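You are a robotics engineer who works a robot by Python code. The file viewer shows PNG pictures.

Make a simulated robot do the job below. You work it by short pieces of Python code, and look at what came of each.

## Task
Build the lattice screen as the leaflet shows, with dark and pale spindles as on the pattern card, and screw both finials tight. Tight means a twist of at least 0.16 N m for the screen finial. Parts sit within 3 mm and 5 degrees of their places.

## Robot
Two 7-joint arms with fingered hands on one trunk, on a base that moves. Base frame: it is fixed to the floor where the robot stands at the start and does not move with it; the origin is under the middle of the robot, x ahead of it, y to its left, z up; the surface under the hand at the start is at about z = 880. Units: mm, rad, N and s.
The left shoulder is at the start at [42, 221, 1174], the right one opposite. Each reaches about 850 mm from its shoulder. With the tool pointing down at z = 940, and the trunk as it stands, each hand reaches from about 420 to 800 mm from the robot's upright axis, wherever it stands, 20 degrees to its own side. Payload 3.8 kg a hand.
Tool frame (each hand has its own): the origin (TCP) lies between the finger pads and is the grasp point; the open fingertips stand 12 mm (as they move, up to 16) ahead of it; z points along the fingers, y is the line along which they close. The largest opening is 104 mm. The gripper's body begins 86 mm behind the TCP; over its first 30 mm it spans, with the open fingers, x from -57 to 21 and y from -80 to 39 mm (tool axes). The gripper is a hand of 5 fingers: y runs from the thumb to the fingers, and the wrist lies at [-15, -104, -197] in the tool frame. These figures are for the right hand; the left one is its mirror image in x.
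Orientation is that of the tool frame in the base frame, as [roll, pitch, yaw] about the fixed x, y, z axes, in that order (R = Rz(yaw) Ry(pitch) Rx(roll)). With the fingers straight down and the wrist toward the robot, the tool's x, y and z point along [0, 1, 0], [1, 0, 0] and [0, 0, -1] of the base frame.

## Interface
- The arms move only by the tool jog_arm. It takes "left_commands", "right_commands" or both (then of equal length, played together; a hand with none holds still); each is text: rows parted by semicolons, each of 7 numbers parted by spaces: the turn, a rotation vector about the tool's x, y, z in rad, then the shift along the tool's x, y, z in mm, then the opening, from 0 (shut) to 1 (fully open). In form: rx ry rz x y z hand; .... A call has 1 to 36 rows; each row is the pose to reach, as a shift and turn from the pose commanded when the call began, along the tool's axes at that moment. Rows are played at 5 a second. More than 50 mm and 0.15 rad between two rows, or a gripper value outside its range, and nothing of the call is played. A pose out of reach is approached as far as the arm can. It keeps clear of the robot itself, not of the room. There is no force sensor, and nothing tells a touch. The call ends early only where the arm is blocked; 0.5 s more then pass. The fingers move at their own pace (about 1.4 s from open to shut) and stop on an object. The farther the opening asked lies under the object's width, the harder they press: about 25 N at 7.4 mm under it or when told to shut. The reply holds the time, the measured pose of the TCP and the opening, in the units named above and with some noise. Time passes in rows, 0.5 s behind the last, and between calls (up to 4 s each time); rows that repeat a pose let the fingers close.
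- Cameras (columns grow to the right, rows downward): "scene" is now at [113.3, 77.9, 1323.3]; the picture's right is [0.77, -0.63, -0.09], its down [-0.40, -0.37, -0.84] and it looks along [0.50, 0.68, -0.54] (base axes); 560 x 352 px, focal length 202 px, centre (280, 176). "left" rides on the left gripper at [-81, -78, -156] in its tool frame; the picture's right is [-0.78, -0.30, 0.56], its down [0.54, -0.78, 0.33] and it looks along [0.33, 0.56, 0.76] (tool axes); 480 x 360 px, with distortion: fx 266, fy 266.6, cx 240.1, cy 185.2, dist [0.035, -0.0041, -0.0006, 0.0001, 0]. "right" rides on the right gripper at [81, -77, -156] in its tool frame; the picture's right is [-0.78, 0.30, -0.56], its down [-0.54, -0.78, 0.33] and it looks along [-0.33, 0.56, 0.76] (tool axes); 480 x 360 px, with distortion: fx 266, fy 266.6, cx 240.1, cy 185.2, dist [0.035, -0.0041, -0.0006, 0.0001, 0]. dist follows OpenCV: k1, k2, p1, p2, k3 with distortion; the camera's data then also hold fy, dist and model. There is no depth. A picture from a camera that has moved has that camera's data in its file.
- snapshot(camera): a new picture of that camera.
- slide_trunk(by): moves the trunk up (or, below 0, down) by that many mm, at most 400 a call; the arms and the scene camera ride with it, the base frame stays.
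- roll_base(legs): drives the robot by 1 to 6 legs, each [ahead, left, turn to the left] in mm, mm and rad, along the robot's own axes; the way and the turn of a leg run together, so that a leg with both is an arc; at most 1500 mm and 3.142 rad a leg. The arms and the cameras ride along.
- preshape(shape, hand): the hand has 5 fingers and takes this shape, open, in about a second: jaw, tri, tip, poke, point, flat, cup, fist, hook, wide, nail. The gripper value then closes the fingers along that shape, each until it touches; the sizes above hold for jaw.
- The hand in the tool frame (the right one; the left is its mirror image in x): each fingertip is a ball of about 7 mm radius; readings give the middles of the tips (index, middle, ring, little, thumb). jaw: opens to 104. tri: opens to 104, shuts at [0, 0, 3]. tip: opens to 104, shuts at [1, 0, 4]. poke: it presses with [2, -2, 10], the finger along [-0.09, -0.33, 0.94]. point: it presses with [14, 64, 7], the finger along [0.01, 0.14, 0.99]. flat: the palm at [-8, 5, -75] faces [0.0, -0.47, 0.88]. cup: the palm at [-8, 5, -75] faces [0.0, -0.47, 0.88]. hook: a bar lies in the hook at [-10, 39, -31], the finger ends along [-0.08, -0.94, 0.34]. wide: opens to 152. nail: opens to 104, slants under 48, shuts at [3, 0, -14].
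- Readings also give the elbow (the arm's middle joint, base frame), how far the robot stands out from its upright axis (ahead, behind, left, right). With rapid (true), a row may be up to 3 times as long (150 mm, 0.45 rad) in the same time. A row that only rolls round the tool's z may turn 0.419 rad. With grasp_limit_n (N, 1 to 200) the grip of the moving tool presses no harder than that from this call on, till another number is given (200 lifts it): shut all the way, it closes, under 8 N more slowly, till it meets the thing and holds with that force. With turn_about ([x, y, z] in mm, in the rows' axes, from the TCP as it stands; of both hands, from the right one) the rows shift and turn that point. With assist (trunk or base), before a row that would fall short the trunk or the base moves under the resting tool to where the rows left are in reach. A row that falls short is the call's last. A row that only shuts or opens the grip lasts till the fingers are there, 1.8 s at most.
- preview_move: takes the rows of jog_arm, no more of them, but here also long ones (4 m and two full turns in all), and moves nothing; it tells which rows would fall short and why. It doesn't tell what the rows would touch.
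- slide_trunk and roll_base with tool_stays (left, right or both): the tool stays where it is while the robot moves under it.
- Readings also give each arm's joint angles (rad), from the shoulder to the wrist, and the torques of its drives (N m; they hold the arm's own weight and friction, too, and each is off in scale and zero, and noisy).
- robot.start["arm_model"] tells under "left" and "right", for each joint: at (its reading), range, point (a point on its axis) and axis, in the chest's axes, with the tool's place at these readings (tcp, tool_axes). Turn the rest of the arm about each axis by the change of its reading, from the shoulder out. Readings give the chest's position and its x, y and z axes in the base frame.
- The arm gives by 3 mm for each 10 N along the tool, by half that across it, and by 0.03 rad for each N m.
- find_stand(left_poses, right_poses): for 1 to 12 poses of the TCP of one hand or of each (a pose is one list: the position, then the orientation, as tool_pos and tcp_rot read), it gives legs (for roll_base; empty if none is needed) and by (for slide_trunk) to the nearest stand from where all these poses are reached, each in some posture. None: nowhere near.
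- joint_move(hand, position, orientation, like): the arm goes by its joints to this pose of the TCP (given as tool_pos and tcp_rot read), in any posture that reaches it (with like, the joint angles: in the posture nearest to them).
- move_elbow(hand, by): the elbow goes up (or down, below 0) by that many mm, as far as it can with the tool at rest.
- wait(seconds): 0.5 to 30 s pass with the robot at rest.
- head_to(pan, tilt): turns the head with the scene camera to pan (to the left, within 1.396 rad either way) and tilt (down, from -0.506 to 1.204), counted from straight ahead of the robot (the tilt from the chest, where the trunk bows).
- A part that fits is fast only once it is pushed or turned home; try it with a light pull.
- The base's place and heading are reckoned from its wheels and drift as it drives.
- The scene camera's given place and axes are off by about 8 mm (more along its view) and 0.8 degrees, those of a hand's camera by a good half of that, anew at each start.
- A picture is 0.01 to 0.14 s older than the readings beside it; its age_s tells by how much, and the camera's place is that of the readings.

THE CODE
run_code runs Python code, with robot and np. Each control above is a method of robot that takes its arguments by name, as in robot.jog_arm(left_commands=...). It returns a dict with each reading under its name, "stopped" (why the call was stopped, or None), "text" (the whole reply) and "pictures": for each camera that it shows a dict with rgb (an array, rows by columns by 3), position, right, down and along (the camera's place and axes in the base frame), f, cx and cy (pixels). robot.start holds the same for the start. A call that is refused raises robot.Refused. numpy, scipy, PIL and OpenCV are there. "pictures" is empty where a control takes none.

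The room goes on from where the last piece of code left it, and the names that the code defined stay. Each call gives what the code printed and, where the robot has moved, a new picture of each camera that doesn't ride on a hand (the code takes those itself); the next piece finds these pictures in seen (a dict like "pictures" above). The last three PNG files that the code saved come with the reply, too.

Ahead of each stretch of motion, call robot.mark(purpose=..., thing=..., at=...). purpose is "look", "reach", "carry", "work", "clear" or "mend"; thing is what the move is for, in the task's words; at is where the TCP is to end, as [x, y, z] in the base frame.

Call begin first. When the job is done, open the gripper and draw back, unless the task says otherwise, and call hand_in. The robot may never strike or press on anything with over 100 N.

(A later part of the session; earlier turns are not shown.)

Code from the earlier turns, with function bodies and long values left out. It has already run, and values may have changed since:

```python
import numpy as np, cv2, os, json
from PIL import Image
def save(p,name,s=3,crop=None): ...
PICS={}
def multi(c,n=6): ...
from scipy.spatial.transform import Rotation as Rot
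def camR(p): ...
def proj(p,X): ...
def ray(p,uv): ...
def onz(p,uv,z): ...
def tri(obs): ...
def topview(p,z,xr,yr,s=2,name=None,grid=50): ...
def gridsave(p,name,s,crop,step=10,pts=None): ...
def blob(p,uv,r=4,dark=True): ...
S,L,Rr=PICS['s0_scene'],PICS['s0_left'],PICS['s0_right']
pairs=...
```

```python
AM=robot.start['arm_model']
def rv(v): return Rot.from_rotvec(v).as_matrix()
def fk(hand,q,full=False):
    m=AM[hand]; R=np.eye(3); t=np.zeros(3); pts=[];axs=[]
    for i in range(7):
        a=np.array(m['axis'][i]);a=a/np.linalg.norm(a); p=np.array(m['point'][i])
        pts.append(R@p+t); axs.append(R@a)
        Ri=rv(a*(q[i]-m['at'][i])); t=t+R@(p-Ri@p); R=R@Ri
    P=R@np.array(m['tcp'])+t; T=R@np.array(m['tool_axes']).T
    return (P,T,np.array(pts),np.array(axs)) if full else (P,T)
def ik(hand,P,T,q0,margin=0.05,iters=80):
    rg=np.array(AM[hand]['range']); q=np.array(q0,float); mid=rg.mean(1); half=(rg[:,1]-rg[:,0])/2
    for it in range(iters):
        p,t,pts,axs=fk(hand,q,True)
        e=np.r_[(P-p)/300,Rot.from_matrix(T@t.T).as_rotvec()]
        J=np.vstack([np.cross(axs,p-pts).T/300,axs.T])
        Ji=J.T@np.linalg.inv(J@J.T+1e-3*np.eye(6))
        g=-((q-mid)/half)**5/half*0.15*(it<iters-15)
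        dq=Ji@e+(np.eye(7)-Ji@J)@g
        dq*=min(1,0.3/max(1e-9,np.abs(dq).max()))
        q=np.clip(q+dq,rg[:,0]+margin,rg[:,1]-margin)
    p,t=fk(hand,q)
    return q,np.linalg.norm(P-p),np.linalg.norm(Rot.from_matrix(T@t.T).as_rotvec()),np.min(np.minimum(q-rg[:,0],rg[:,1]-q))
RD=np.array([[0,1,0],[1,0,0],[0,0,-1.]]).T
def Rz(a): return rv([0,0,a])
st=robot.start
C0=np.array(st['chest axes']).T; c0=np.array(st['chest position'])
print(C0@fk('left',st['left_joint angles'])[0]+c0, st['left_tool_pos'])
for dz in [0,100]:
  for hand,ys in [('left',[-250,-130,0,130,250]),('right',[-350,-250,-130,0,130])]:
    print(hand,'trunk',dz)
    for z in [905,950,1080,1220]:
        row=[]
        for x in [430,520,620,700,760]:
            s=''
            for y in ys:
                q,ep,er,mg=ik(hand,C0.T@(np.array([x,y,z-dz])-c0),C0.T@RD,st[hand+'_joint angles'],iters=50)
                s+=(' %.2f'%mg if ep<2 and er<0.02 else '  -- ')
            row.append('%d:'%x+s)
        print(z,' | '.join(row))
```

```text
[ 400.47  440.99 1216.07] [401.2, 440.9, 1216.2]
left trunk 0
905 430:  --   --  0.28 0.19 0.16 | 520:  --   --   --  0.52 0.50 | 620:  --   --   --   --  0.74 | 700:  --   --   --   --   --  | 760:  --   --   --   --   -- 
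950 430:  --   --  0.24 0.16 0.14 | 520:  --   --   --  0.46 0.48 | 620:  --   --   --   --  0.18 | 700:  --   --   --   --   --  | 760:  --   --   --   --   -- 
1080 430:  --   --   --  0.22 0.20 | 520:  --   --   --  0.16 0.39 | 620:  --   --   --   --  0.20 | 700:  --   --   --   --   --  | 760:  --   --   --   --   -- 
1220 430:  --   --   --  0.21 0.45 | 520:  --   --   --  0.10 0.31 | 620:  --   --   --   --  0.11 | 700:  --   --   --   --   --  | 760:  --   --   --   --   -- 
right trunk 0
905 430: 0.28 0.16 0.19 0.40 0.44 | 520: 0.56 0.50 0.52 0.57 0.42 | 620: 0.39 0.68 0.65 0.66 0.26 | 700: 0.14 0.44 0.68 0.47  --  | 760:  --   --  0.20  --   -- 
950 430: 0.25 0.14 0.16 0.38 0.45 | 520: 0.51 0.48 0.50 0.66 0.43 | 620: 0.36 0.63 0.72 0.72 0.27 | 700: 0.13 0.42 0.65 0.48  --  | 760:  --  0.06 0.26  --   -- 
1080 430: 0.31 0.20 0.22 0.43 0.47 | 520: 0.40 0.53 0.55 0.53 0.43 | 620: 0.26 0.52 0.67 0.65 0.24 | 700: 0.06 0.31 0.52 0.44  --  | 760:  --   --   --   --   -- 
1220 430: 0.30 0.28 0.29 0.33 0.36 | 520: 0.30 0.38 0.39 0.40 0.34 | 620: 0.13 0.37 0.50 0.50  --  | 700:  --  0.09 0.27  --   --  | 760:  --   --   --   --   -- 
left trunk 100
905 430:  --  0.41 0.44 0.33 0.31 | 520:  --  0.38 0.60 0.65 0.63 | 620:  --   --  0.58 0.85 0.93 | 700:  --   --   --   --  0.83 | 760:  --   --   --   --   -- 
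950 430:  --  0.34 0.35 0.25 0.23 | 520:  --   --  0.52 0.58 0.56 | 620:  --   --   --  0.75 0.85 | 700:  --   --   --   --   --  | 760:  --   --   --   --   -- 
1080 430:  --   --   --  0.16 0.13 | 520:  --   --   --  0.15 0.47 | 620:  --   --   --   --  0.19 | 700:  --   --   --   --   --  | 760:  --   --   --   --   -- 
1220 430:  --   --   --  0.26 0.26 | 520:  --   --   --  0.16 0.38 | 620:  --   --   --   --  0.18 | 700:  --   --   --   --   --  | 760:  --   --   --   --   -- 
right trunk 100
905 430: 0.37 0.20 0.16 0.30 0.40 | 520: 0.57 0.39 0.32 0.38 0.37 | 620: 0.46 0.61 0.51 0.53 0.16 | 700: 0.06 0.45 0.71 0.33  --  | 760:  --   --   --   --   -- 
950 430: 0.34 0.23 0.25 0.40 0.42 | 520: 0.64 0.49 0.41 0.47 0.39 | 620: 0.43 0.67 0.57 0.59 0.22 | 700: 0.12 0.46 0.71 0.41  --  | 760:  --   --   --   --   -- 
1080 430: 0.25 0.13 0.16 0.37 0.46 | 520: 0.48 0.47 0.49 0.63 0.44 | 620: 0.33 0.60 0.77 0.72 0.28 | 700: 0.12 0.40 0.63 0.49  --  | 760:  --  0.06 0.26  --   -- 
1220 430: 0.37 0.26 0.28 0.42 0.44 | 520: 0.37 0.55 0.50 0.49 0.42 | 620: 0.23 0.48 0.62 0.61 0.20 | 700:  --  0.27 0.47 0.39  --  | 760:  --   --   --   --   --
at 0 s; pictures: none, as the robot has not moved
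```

```python
def rvf(a,th):
    x,y,z=a;c=np.cos(th);s=np.sin(th);C=1-c
    return np.array([[c+x*x*C,x*y*C-z*s,x*z*C+y*s],[y*x*C+z*s,c+y*y*C,y*z*C-x*s],[z*x*C-y*s,z*y*C+x*s,c+z*z*C]])
AX={h:[np.array(a)/np.linalg.norm(a) for a in AM[h]['axis']] for h in AM}
PT={h:[np.array(a) for a in AM[h]['point']] for h in AM}
def fk(hand,q,full=False):
    m=AM[hand]; R=np.eye(3); t=np.zeros(3); pts=[];axs=[]
    for i in range(7):
        a=AX[hand][i]; p=PT[hand][i]
        pts.append(R@p+t); axs.append(R@a)
        Ri=rvf(a,q[i]-m['at'][i]); t=t+R@(p-Ri@p); R=R@Ri
    P=R@np.array(m['tcp'])+t; T=R@np.array(m['tool_axes']).T
    return (P,T,np.array(pts),np.array(axs)) if full else (P,T)
qR=np.array(st['right_joint angles']); qLm=qR*np.array([1,1,-1,1,-1,-1,-1])
print(fk('left',qLm),fk('right',qR))
def best(hand,P,T,dz=0):
    seeds=[qR if hand=='right' else qLm]
    seeds.append(np.array([1.2,0.7,-0.8,1.5,-1.5,1.2,-1.0])*(1 if hand=='right' else np.array([1,1,-1,1,-1,-1,-1])))
    b=None
    for s in seeds:
        q,ep,er,mg=ik(hand,C0.T@(np.array(P)-[0,0,dz]-c0),C0.T@T,s,margin=0.03,iters=45)
        if ep<2 and er<0.02 and (b is None or mg>b[1]): b=(q,mg)
    return b
for dz in [0,100,180]:
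    print('trunk',dz)
    for nm,P in [('A0',(400,-75,940)),('A2',(400,50,940)),('A4',(400,175,940)),('A0up',(400,-75,1050)),('holeL',(645,90,960)),('holeL3',(645,90,1130)),('holeR',(645,-90,960)),('rail',(645,0,1220)),('finL',(645,131,1210)),('finR',(645,-131,1210)),('fin0',(625,-375,905))]:
        s=''
        for yaw in [-90,-60,-30,0,30,60,90,120,150]:
            b=best('right',P,Rz(np.radians(yaw))@RD,dz); s+=' %.2f'%b[1] if b else '  -- '
        print('%7s'%nm,s)
```

```text
(array([ 44.34, 470.8 , 302.27]), array([[ 0.52,  0.36, -0.77],
       [-0.75, -0.23, -0.62],
       [-0.4 ,  0.9 ,  0.15]])) (array([418.65,  74.99,  40.88]), array([[-0.  ,  0.99,  0.11],
       [ 1.  ,  0.  , -0.  ],
       [-0.  ,  0.11, -0.99]]))
trunk 0
     A0  0.20 0.24 0.26 0.13 0.14 0.03  --  0.50 0.29
     A2  0.15 0.23 0.33 0.42 0.35 0.36  --  0.54 0.35
     A4   --   --  0.10 0.30 0.49 0.53  --  0.40 0.21
   A0up  0.14 0.21 0.26 0.16 0.17 0.03  --  0.40 0.20
  holeL   --   --  0.06 0.36 0.33  --   --   --   -- 
 holeL3   --   --   --  0.27 0.17  --   --   --   -- 
  holeR   --  0.35 0.59 0.75 0.14  --   --   --   -- 
   rail   --   --  0.19 0.48 0.03  --   --   --   -- 
   finL   --   --   --   --   --   --   --   --   -- 
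   finR   --  0.15 0.35 0.52  --   --   --   --   -- 
   fin0  0.36 0.59 0.64 0.29  --   --   --   --   -- 
trunk 100
     A0  0.22 0.26 0.36 0.24 0.24 0.06  --  0.59 0.37
     A2  0.16 0.24 0.37 0.44 0.34 0.44  --  0.61 0.41
     A4   --   --  0.08 0.28 0.45 0.56  --  0.37 0.16
   A0up  0.20 0.24 0.26 0.13 0.14 0.03  --  0.49 0.29
  holeL   --   --   --  0.31 0.34  --   --   --   -- 
 holeL3   --   --  0.04 0.35 0.28  --   --   --   -- 
  holeR   --  0.47 0.61 0.62 0.16  --   --   --   -- 
   rail   --   --  0.41 0.61 0.16  --   --   --   -- 
   finL   --   --   --  0.07 0.15  --   --   --   -- 
   finR   --  0.23 0.44 0.66  --   --   --   --   -- 
   fin0  0.53 0.57 0.54 0.34  --   --   --   --   -- 
trunk 180
     A0  0.25 0.31 0.34 0.06 0.12 0.17  --  0.66 0.43
     A2  0.19 0.27 0.42 0.26 0.15 0.49  --  0.68 0.47
     A4   --   --  0.06 0.25 0.29 0.51  --  0.32  -- 
   A0up  0.22 0.25 0.32 0.20 0.20 0.04  --  0.56 0.35
  holeL   --   --   --  0.19 0.23  --   --   --   -- 
 holeL3   --   --  0.06 0.36 0.33  --   --   --   -- 
  holeR   --  0.34 0.53 0.53 0.13  --   --   --   -- 
   rail   --  0.07 0.46 0.66 0.23  --   --   --   -- 
   finL   --   --   --  0.17 0.26  --   --   --   -- 
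   finR  0.12 0.30 0.52 0.74 0.03  --   --   --   -- 
   fin0  0.17 0.54 0.48 0.33  --   --   --   --   --
at 0 s; pictures: none, as the robot has not moved
```

```python
LOG=[]
def show(r,keys=('left_tool_pos','left_tcp_rot','left_grip_width','right_tool_pos','right_tcp_rot','right_grip_width')):
    global cur
    cur=r; LOG.append({k:v for k,v in r.items() if k!='pictures'})
    print('t',r.get('clock'),'stopped:',r['stopped'],{k:r[k] for k in keys if k in r})
robot.mark(purpose='reach',thing='spindles and lattice screen base',at=[255,625,1171])
r=robot.roll_base(legs=[[-22,90,0.28],[0,365,0]]); print(r['text'])
r=robot.head_to(pan=0.0,tilt=0.62); show(r); print(r['text'])
for c in ['scene','left','right']: PICS['s1_'+c]=multi(c)
for c,n in zip(['scene','left','right'],'abc'): save(PICS['s1_'+c],n+'.png',3)
```

```text
clock: 4.2
left_tool_pos: [133.8, 969.3, 1215.6]
left_tcp_rot: [-3.141, 0.001, 1.843]
left_grip_width: 103.6
left_shape: jaw
left_fingertips: [[-6.0, 58.3, 3.5], [11.4, 58.5, 3.7], [27.6, 60.9, 0.2], [42.8, 56.9, -19.2], [0.2, -58.6, 2.3]]
left_joint angles: [0.546, 1.529, 0.351, 1.848, 1.569, -1.714, 0.265]
left_joint torques: [5.42, 8.54, 7.07, -1.08, -0.19, 0.55, 0.02]
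left_elbow: [-201.1, 943.8, 1182.7]
right_tool_pos: [256.8, 622.4, 1171.0]
right_tcp_rot: [3.141, 0.003, 1.843]
right_grip_width: 103.7
right_shape: jaw
right_fingertips: [[5.7, 58.8, 3.2], [-11.2, 58.9, 3.8], [-29.0, 59.1, 0.7], [-42.9, 57.2, -18.5], [-0.1, -58.9, 1.9]]
right_joint angles: [1.969, 0.204, -1.258, 1.766, -1.885, 1.857, -1.681]
right_joint torques: [12.92, 1.71, 7.67, -1.28, -0.74, 0.04, -0.13]
right_elbow: [244.1, 276.7, 1263.6]
trunk travel left (down, up): [-250.0, 206.0]
robot x, y, heading: [-129.4, 436.9, 0.271]
stands out: [500.0, 359.0, 574.0, 319.0]
chest position: [-129.4, 437.5, 1178.8]
chest axes: [[0.9571, 0.267, -0.113], [-0.2688, 0.9632, -0.0011], [0.1085, 0.0314, 0.9936]]
head pan, tilt: [0.888, 0.499]
t 5.8 stopped: None {'left_tool_pos': [134.6, 968.3, 1216.9], 'left_tcp_rot': [-3.141, -0.001, 1.843], 'left_grip_width': 103.6, 'right_tool_pos': [256.2, 621.7, 1171.0], 'right_tcp_rot': [3.141, 0.001, 1.843], 'right_grip_width': 103.7}
clock: 5.8
left_tool_pos: [134.6, 968.3, 1216.9]
left_tcp_rot: [-3.141, -0.001, 1.843]
left_grip_width: 103.6
left_shape: jaw
left_fingertips: [[-6.0, 58.3, 3.5], [11.4, 58.5, 3.7], [27.6, 60.9, 0.2], [42.8, 56.9, -19.2], [0.2, -58.6, 2.3]]
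left_joint angles: [0.546, 1.529, 0.351, 1.848, 1.569, -1.714, 0.265]
left_joint torques: [5.44, 8.59, 7.25, -0.86, -0.2, 0.56, 0.01]
left_elbow: [-201.1, 943.8, 1182.7]
right_tool_pos: [256.2, 621.7, 1171.0]
right_tcp_rot: [3.141, 0.001, 1.843]
right_grip_width: 103.7
right_shape: jaw
right_fingertips: [[5.7, 58.8, 3.2], [-11.2, 58.9, 3.8], [-29.0, 59.1, 0.7], [-42.9, 57.2, -18.5], [-0.1, -58.9, 1.9]]
right_joint angles: [1.969, 0.204, -1.26, 1.766, -1.885, 1.857, -1.681]
right_joint torques: [12.99, 1.95, 7.52, -1.0, -0.75, -0.03, -0.13]
right_elbow: [243.7, 277.2, 1264.5]
trunk travel left (down, up): [-250.0, 206.0]
robot x, y, heading: [-129.3, 436.6, 0.271]
stands out: [500.0, 359.0, 573.0, 319.0]
chest position: [-129.4, 436.2, 1177.4]
chest axes: [[0.9571, 0.267, -0.1129], [-0.2687, 0.9632, -0.0001], [0.1087, 0.0305, 0.9936]]
head pan, tilt: [0.0, 0.618]
at 6 s; pictures: scene, a.png, b.png, c.png
```

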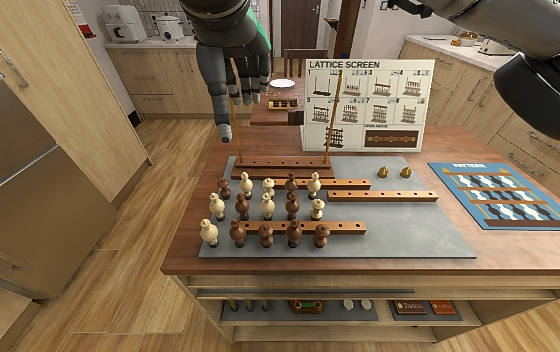

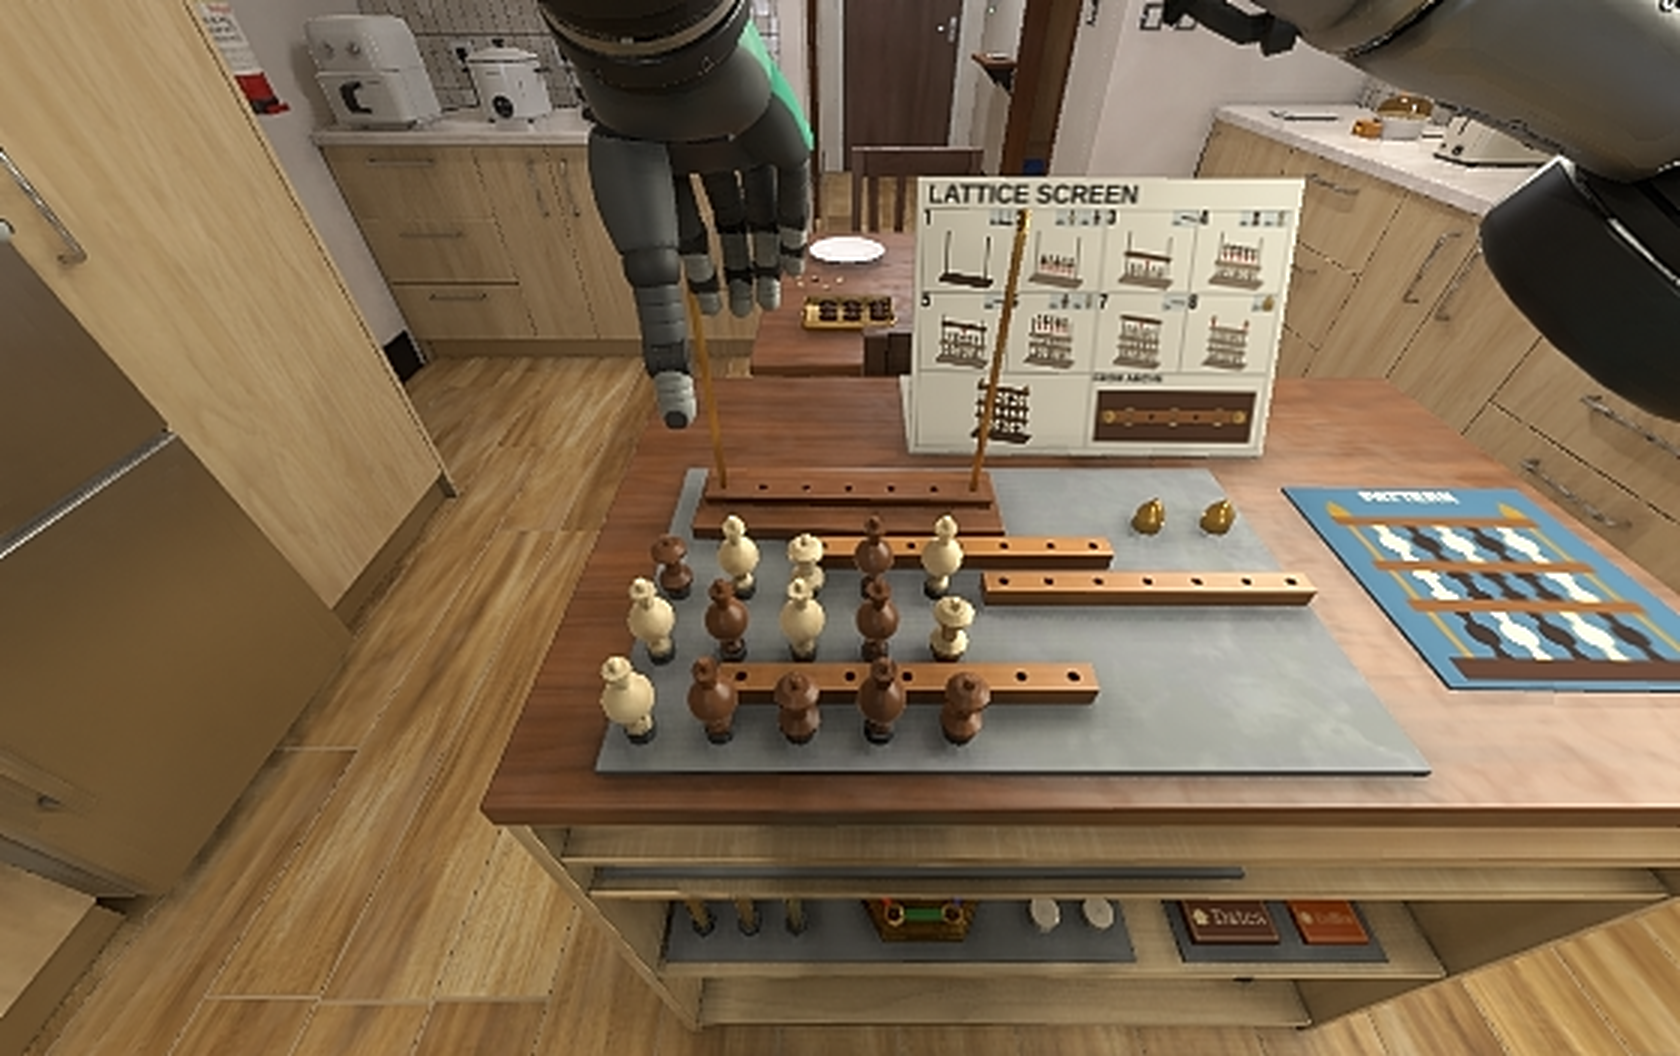

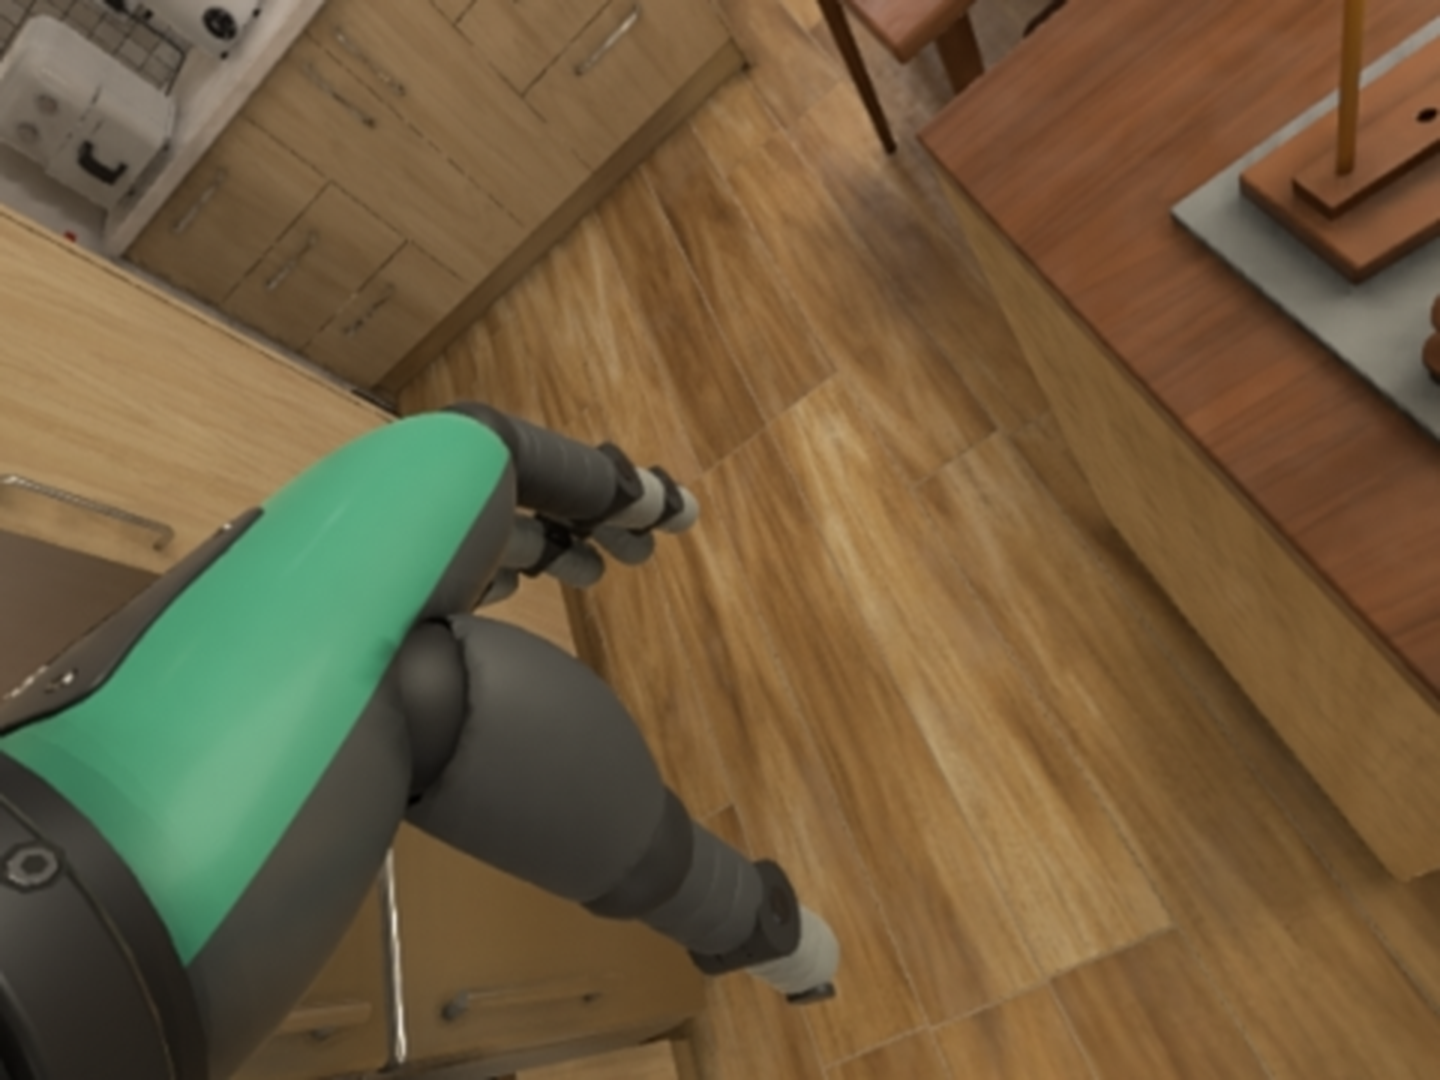

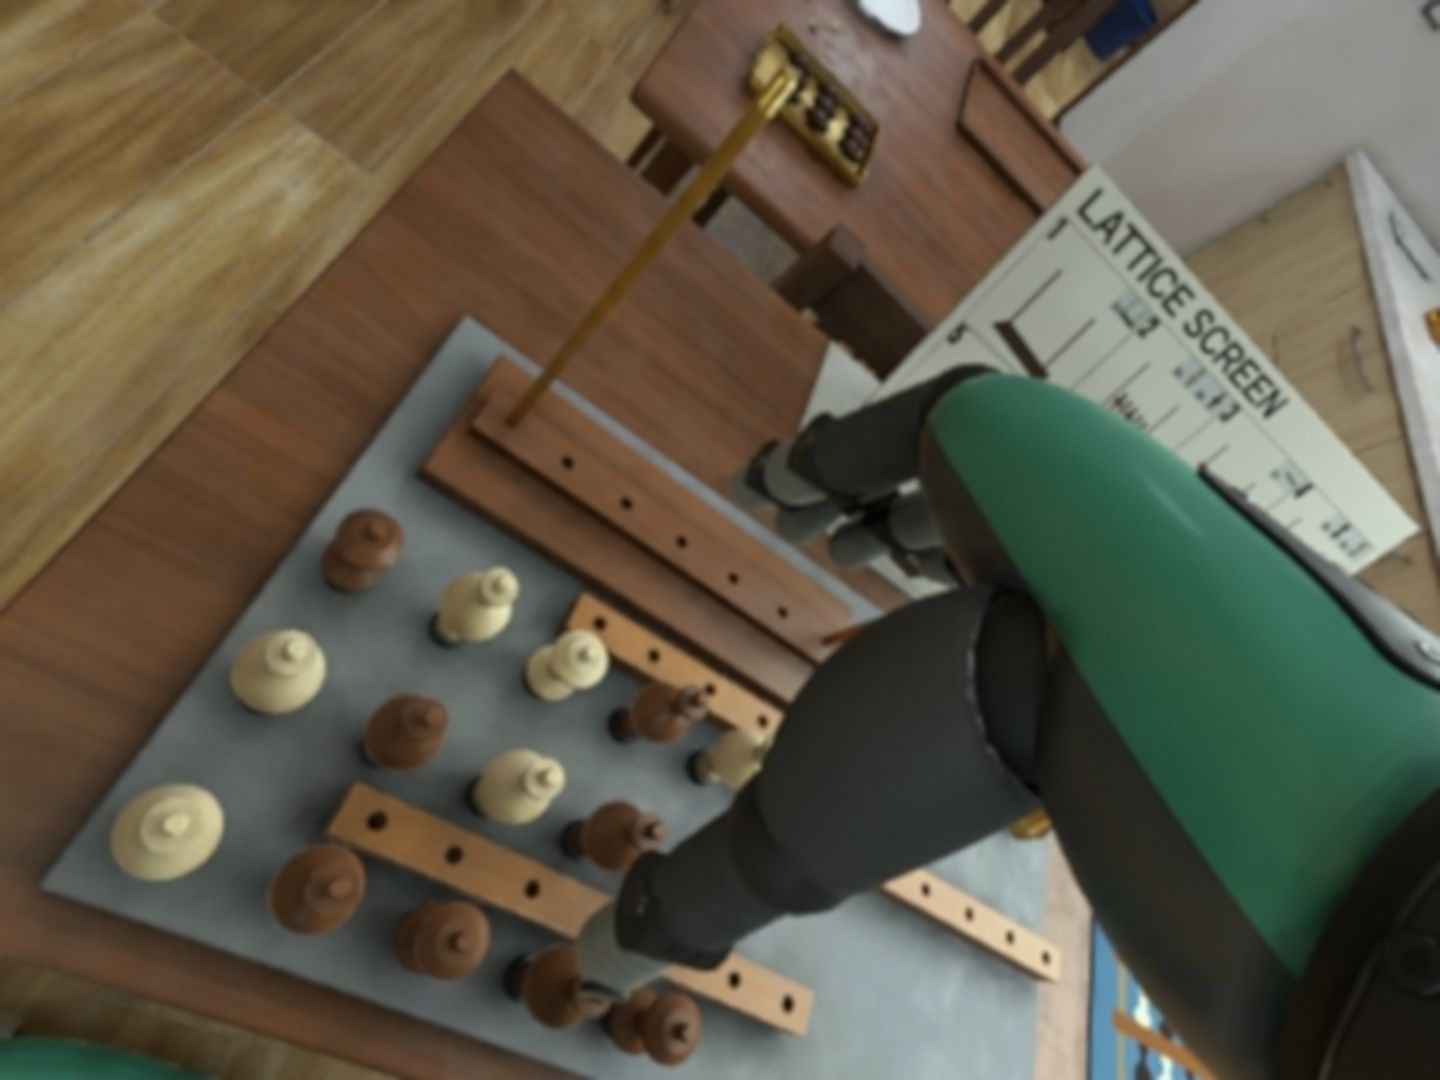

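```python
rs=[robot.snapshot(camera='right') for i in range(12)]
print(rs[0].keys())
P=np.array([r['pictures']['right']['position'] for r in rs]); print(P.mean(0),P.std(0))
A=np.array([r['pictures']['right']['along'] for r in rs]); print(A.mean(0)*1000,A.std(0)*1000)
ims=np.array([r['pictures']['right']['rgb'].astype(float) for r in rs]); print(ims.std(0).mean(),[r['pictures']['right']['age_s'] for r in rs])
print(seen.keys())
HEAD=0.271; O=np.array([-129.3,436.6,0]); RW=Rz(HEAD)
def toW(X): return (np.asarray(X,float)-O)@RW
def toB(X): return np.asarray(X,float)@RW.T+O
def picW(p):
    q=dict(p); q['position']=toW(p['position'])
    for k in ['right','down','along']: q[k]=np.asarray(p[k])@RW
    q['W']=True
    return q
def poseW(r,hand):
    return toW(r[hand+'_tool_pos']), RW.T@Rot.from_euler('xyz',r[hand+'_tcp_rot']).as_matrix()
for h in ['left','right']:
    p,R=poseW(cur,h); c=picW(PICS['s1_'+h]); print(h,p,R,'cam in tool',(c['position']-p)@R,R.T@camR(c))
for c in ['scene','left','right']: PICS['w1_'+c]=picW(PICS['s1_'+c])
print(PICS['w1_scene']['position'])
topview(PICS['w1_scene'],888,(300,750),(-450,300),2,'a.png')
topview(PICS['w1_right'],888,(300,750),(-450,300),2,'b.png')
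gridsave(PICS['w1_scene'],'c.png',9,(195,150,350,262))
```

```text
dict_keys(['stopped', 'text', 'taken', 'pictures'])
[ 160.1  680.1 1326.8] [0. 0. 0.]
[ 624.4 -172.1 -762. ] [0. 0. 0.]
3.677903400958823 [0.042, 0.042, 0.042, 0.042, 0.042, 0.042, 0.042, 0.042, 0.042, 0.042, 0.042, 0.042]
dict_keys(['scene'])
left [ 396.6   441.65 1216.9 ] [[-0.  1. -0.]
 [ 1.  0.  0.]
 [ 0. -0. -1.]] cam in tool [ -80.45  -76.58 -155.04] [[-0.78  0.53  0.33]
 [-0.3  -0.78  0.56]
 [ 0.56  0.33  0.76]]
right [ 420.98   75.15 1171.  ] [[-0.  1.  0.]
 [ 1.  0. -0.]
 [-0.  0. -1.]] cam in tool [  81.93  -76.77 -155.93] [[-0.78 -0.54 -0.33]
 [ 0.3  -0.78  0.55]
 [-0.56  0.33  0.76]]
[ 141.69    0.07 1307.9 ]
at 6 s; pictures: a.png, b.png, c.png
```

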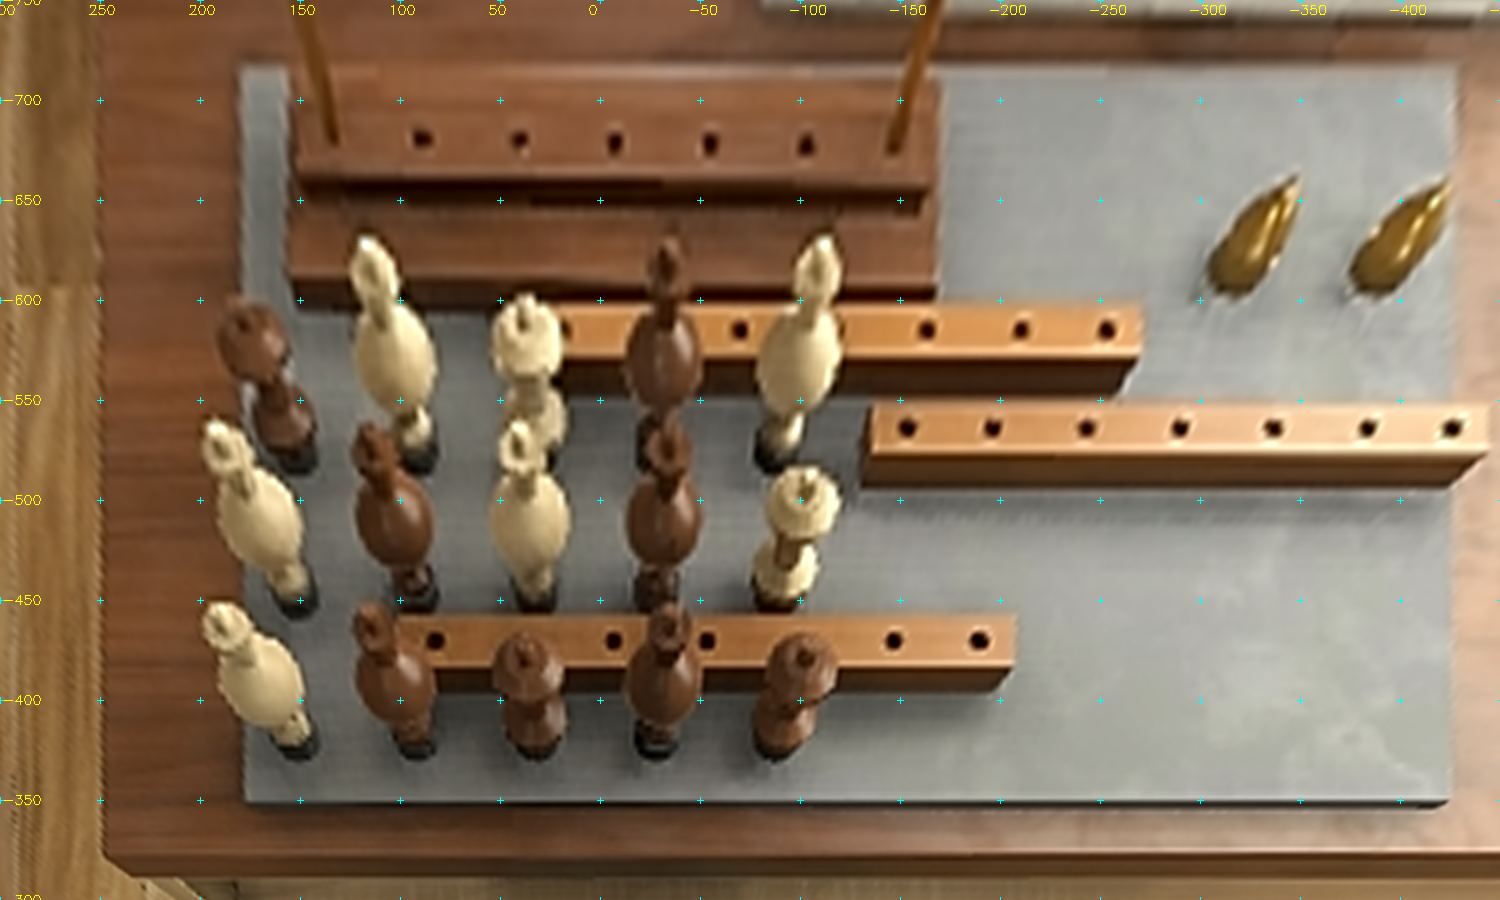

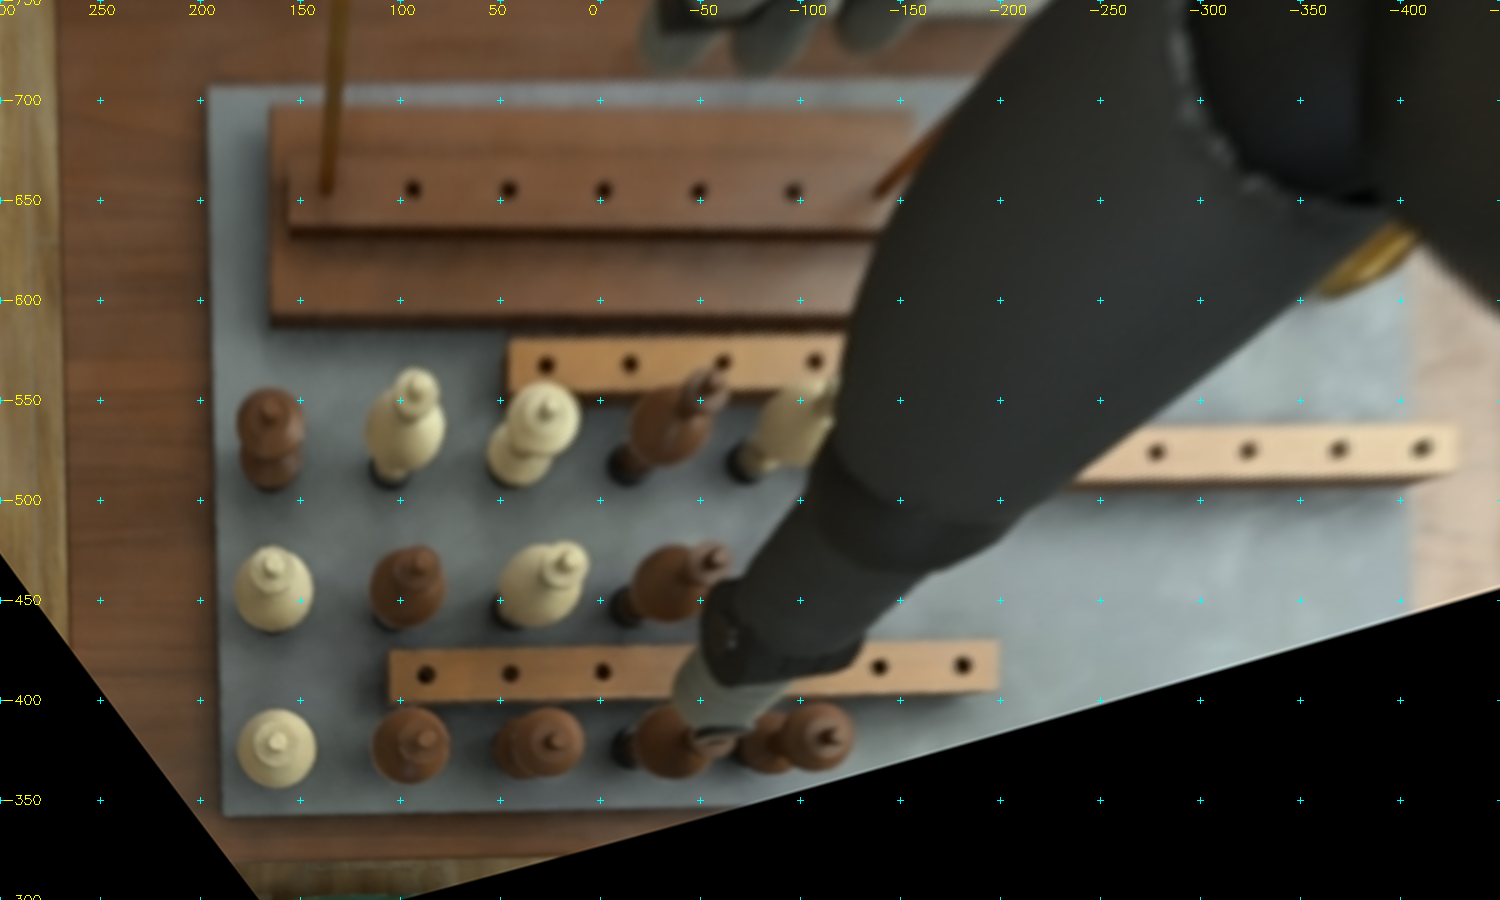

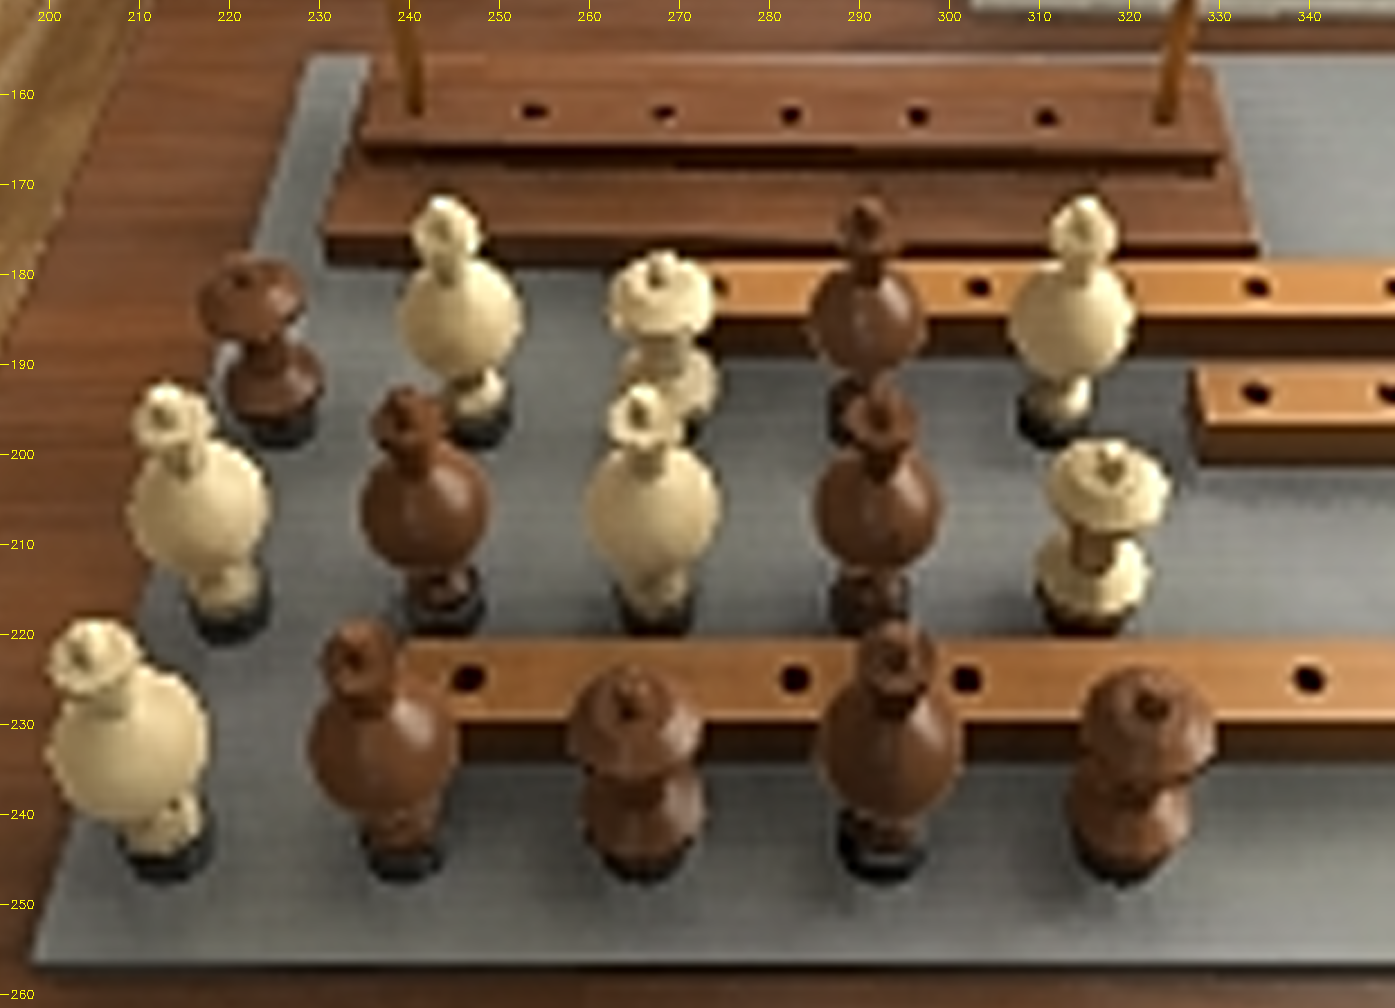

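```python
robot.mark(purpose='reach',thing='dark spindle',at=[round(float(v)) for v in toB([522,-20,930])])
r=robot.preshape(shape='tri',hand='right'); show(r); print(r['right_fingertips'])
for c in ['scene','right']: PICS['w2_'+c]=picW(multi(c))
print(PICS['w1_right']['position'],PICS['w2_right']['position'],PICS['w1_right']['along']*1000,PICS['w2_right']['along']*1000, poseW(r,'right')[0])
print(PICS['w1_scene']['position'],PICS['w2_scene']['position'],PICS['w1_scene']['along']*1000,PICS['w2_scene']['along']*1000)
p,R=poseW(r,'right'); tips=p+np.array(r['right_fingertips'])@R.T
gridsave(PICS['w2_right'],'a.png',3,(0,0,480,360),20,proj(PICS['w2_right'],tips))
gridsave(PICS['w2_scene'],'b.png',6,(150,0,330,170),20,proj(PICS['w2_scene'],tips))
```

```text
t 6.7 stopped: None {'left_tool_pos': [134.6, 968.3, 1216.9], 'left_tcp_rot': [-3.141, -0.001, 1.843], 'left_grip_width': 103.6, 'right_tool_pos': [256.1, 621.7, 1171.1], 'right_tcp_rot': [3.141, 0.001, 1.843], 'right_grip_width': 102.3}
[[8.0, 58.6, 3.2], [-9.5, 59.4, 4.1], [-25.4, -7.0, -49.9], [-36.7, -9.4, -57.6], [-0.1, -58.9, 1.9]]
[ 344.02  157.14 1326.8 ] [ 344.02  157.14 1326.8 ] [ 555.54 -332.97 -762.  ] [ 555.49 -333.16 -761.9 ] [ 420.88   75.17 1171.1 ]
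[ 141.69    0.07 1307.9 ] [ 141.57    0.   1307.9 ] [ 744.3     0.89 -667.9 ] [ 744.27    0.79 -667.9 ]
at 7 s; pictures: scene, a.png, b.png
```

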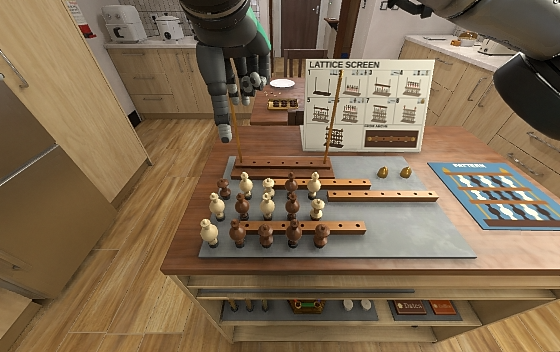

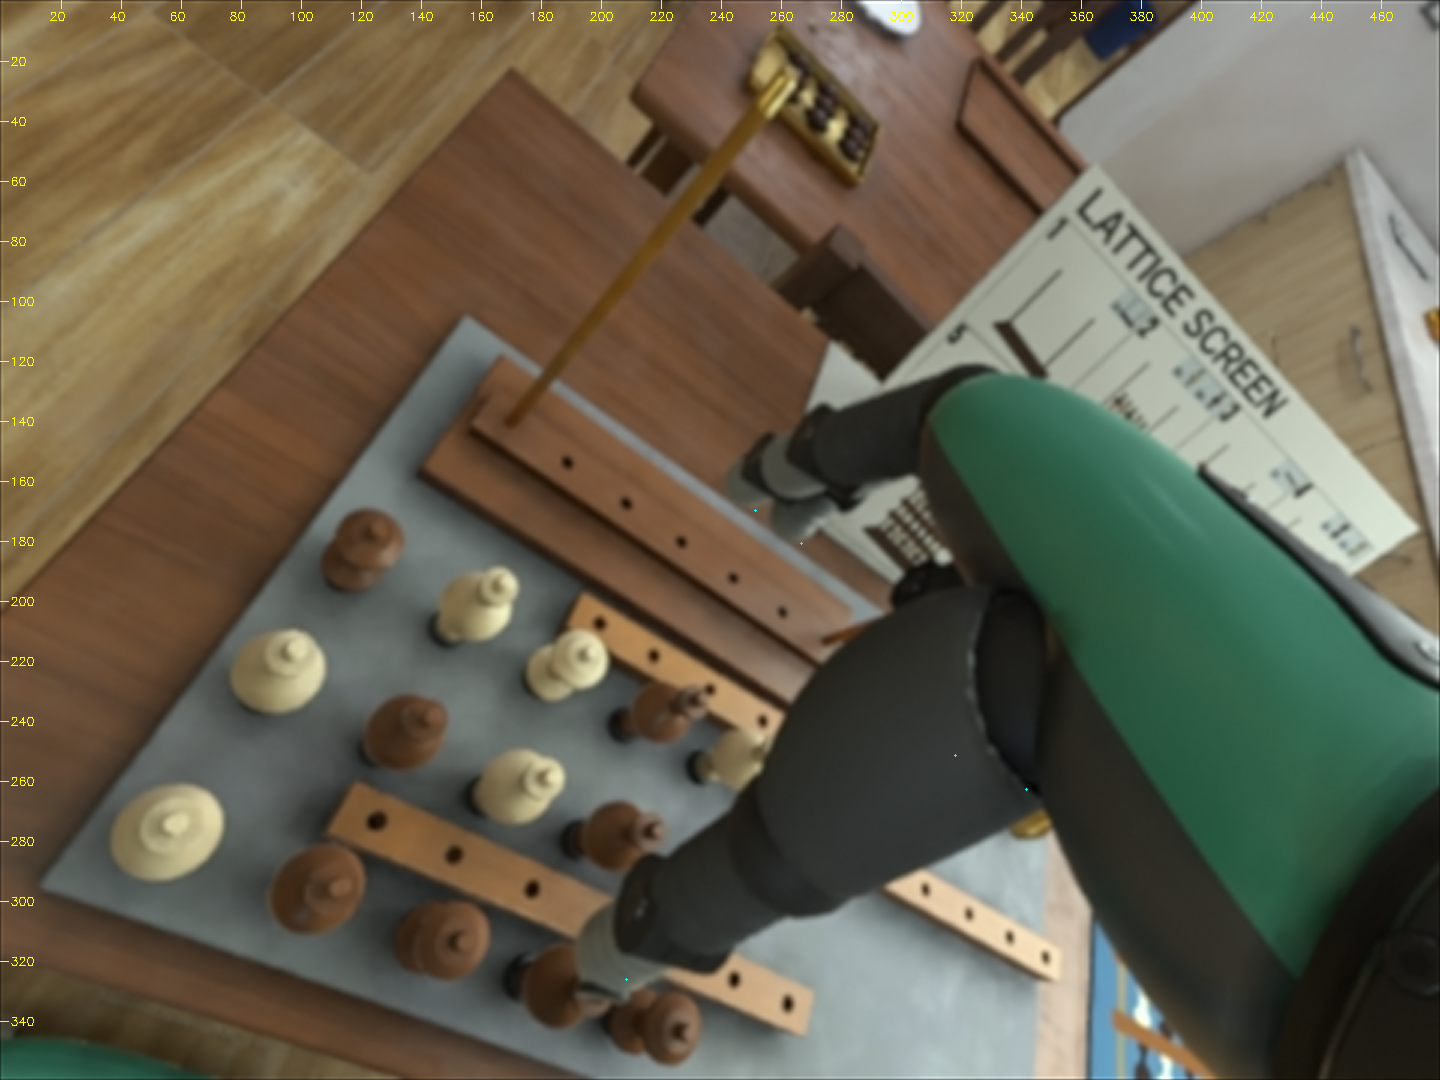

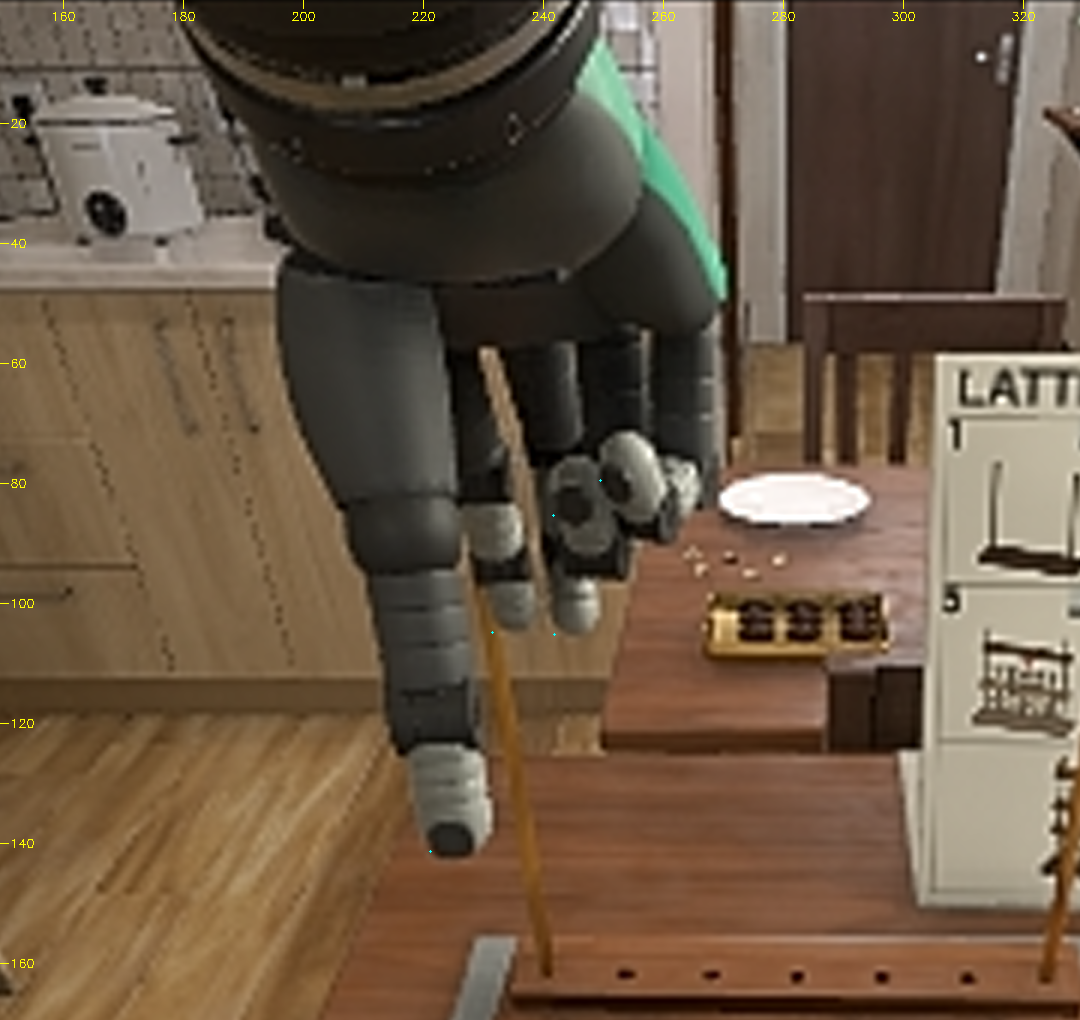

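```python
CMD={h:[poseW(cur,h)[0],RD.copy()] for h in ['left','right']}
CMD['right'][0]=np.array([421.5,76.0,1171.3])
GRIP={'left':1.0,'right':1.0}
from scipy.interpolate import PchipInterpolator
def rows_of(hand,poses):
    p0,R0=CMD[hand]; out=[]
    for p,R,g in poses:
        out.append(' '.join(['%.5f'%v for v in Rot.from_matrix(R0.T@R).as_rotvec()]+['%.3f'%v for v in (np.asarray(p)-p0)@R0]+['%.4f'%g]))
    return '; '.join(out)
def play(hand,poses,quiet=False,**kw):
    r=None
    for i in range(0,len(poses),36):
        ch=poses[i:i+36]
        r=robot.jog_arm(**{hand+'_commands':rows_of(hand,ch)},**kw)
        CMD[hand]=[np.array(ch[-1][0],float),np.array(ch[-1][1])]; GRIP[hand]=ch[-1][2]
        global cur; cur=r; LOG.append({k:v for k,v in r.items() if k!='pictures'})
        if r['stopped']: print('STOPPED',r['stopped']); print(r['text']); break
    p,R=poseW(r,hand)
    if not quiet: print('t',r['clock'],hand,'at',p,'err',p-CMD[hand][0],'rot err mrad',1000*Rot.from_matrix(R@CMD[hand][1].T).as_rotvec(),'w',r[hand+'_grip_width'])
    return r
def path(hand,wps,vmax=35,wmax=0.11,blend=20,acc=14,vend=None):
    """wps: list of (p,R or None,g or None); polyline with rounded corners, smooth speed; returns rows"""
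    P=[CMD[hand][0]];Rs=[CMD[hand][1]];G=[GRIP[hand]]
    for w in wps:
        P.append(np.array(w[0],float)); Rs.append(Rs[-1] if len(w)<2 or w[1] is None else w[1]); G.append(G[-1] if len(w)<3 or w[2] is None else w[2])
    R0=Rs[0]; V=np.array([np.r_[p,Rot.from_matrix(R@R0.T).as_rotvec(),g] for p,R,g in zip(P,Rs,G)])
    d=np.maximum(np.linalg.norm(np.diff(V[:,:3],axis=0),axis=1),np.linalg.norm(np.diff(V[:,3:6],axis=0),axis=1)*vmax/wmax)+1e-6
    s=np.r_[0,np.cumsum(d)]; Ltot=s[-1]
    def at(x):
        x=np.clip(x,0,Ltot)
        for i in range(1,len(s)-1):
            b=min(blend,d[i-1]/2,d[i]/2)
            if abs(x-s[i])<b:
                t=(x-s[i]+b)/(2*b); A=V[i]+(V[i-1]-V[i])*b/d[i-1]; B=V[i]+(V[i+1]-V[i])*b/d[i]
                return (1-t)**2*A+2*t*(1-t)*V[i]+t*t*B
        return np.array([np.interp(x,s,V[:,k]) for k in range(7)])
    n=1
    while True:
        k=np.arange(n); v=np.minimum(vmax,np.minimum((k+0.6)*acc,(n-k-0.4)*acc))
        if v.sum()>=Ltot: break
        n+=1
    xs=np.cumsum(v)*Ltot/v.sum()
    return [(a[:3],rv(a[3:6])@R0,float(np.clip(a[6],0,1))) for a in map(at,xs)]
def go(hand,*wps,vmax=35,wmax=0.11,blend=20,acc=14,**kw):
    return play(hand,path(hand,wps,vmax,wmax,blend,acc),**kw)
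def prev(hand,poses):
    r=robot.preview_move(**{hand+'_commands':rows_of(hand,poses)}); return r['text']
def mark(purpose,thing,pW): robot.mark(purpose=purpose,thing=thing,at=[round(float(v),1) for v in toB(pW)])
VIEWS={}
def look(name,cam='right',n=6):
    p=picW(multi(cam,n)); p['cam']=cam; p['clock']=cur['clock']
    if cam!='scene':
        p['tool']=poseW(cur,cam); p['tips']=np.array(cur[cam+'_fingertips']); p['q']=np.array(cur[cam+'_joint angles']); p['w']=cur[cam+'_grip_width']
    VIEWS[name]=p; return p
look('r0'); look('s0','scene'); look('l0','left')
go('right',([490,20,1085],Rz(0.12)@RD,0.8)); look('r1'); look('s1','scene')
gridsave(VIEWS['r1'],'a.png',3,(0,0,480,360),20)
for k in ['r0','r1']:
    v=VIEWS[k]; p,R=v['tool']; print((v['position']-p)@R, Rot.from_matrix(R.T@camR(v)).as_rotvec()*1000)
print(cur['text'])
```

```text
t 8.4 right at [ 486.76   18.68 1085.5 ] err [-3.24 -1.32  0.5 ] rot err mrad [-0.55  4.56 -0.8 ] w 82.8
[  81.9   -76.67 -155.83] [-671.76  669.62 2506.3 ]
[  82.11  -76.79 -153.25] [-675.44  672.49 2509.01]
clock: 8.4
left_tool_pos: [134.7, 968.2, 1216.9]
left_tcp_rot: [-3.141, -0.001, 1.842]
left_grip_width: 103.6
left_shape: jaw
left_fingertips: [[-6.0, 58.3, 3.5], [11.4, 58.5, 3.7], [27.6, 60.9, 0.2], [42.8, 56.9, -19.2], [0.2, -58.6, 2.3]]
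left_joint angles: [0.553, 1.546, 0.346, 1.843, 1.587, -1.709, 0.265]
left_joint torques: [5.38, 8.79, 7.05, -1.1, -0.15, 0.55, 0.02]
left_elbow: [-202.6, 947.0, 1184.4]
right_tool_pos: [334.7, 584.9, 1085.5]
right_tcp_rot: [-3.137, 0.0, 1.961]
right_grip_width: 82.8
right_shape: tri
right_fingertips: [[8.8, 49.7, 3.3], [-9.3, 48.9, 4.7], [-25.5, -8.2, -56.3], [-37.5, -8.0, -62.3], [0.5, -48.4, 3.1]]
right_joint angles: [1.878, 0.459, -1.443, 1.852, -1.962, 1.538, -1.876]
right_joint torques: [14.26, 1.16, 8.15, -0.27, -0.73, -0.15, -0.07]
right_elbow: [256.9, 205.5, 1224.4]
right joints allow a turn about the tool's z of: [2.094, -0.873]
trunk travel left (down, up): [-250.0, 206.0]
robot x, y, heading: [-129.3, 436.6, 0.271]
stands out: [566.0, 359.0, 572.0, 384.0]
chest position: [-129.5, 436.5, 1175.0]
chest axes: [[0.9566, 0.2669, -0.1167], [-0.2687, 0.9632, -0.0001], [0.1124, 0.0314, 0.9932]]
head pan, tilt: [0.0, 0.618]
at 8 s; pictures: scene, a.png
```

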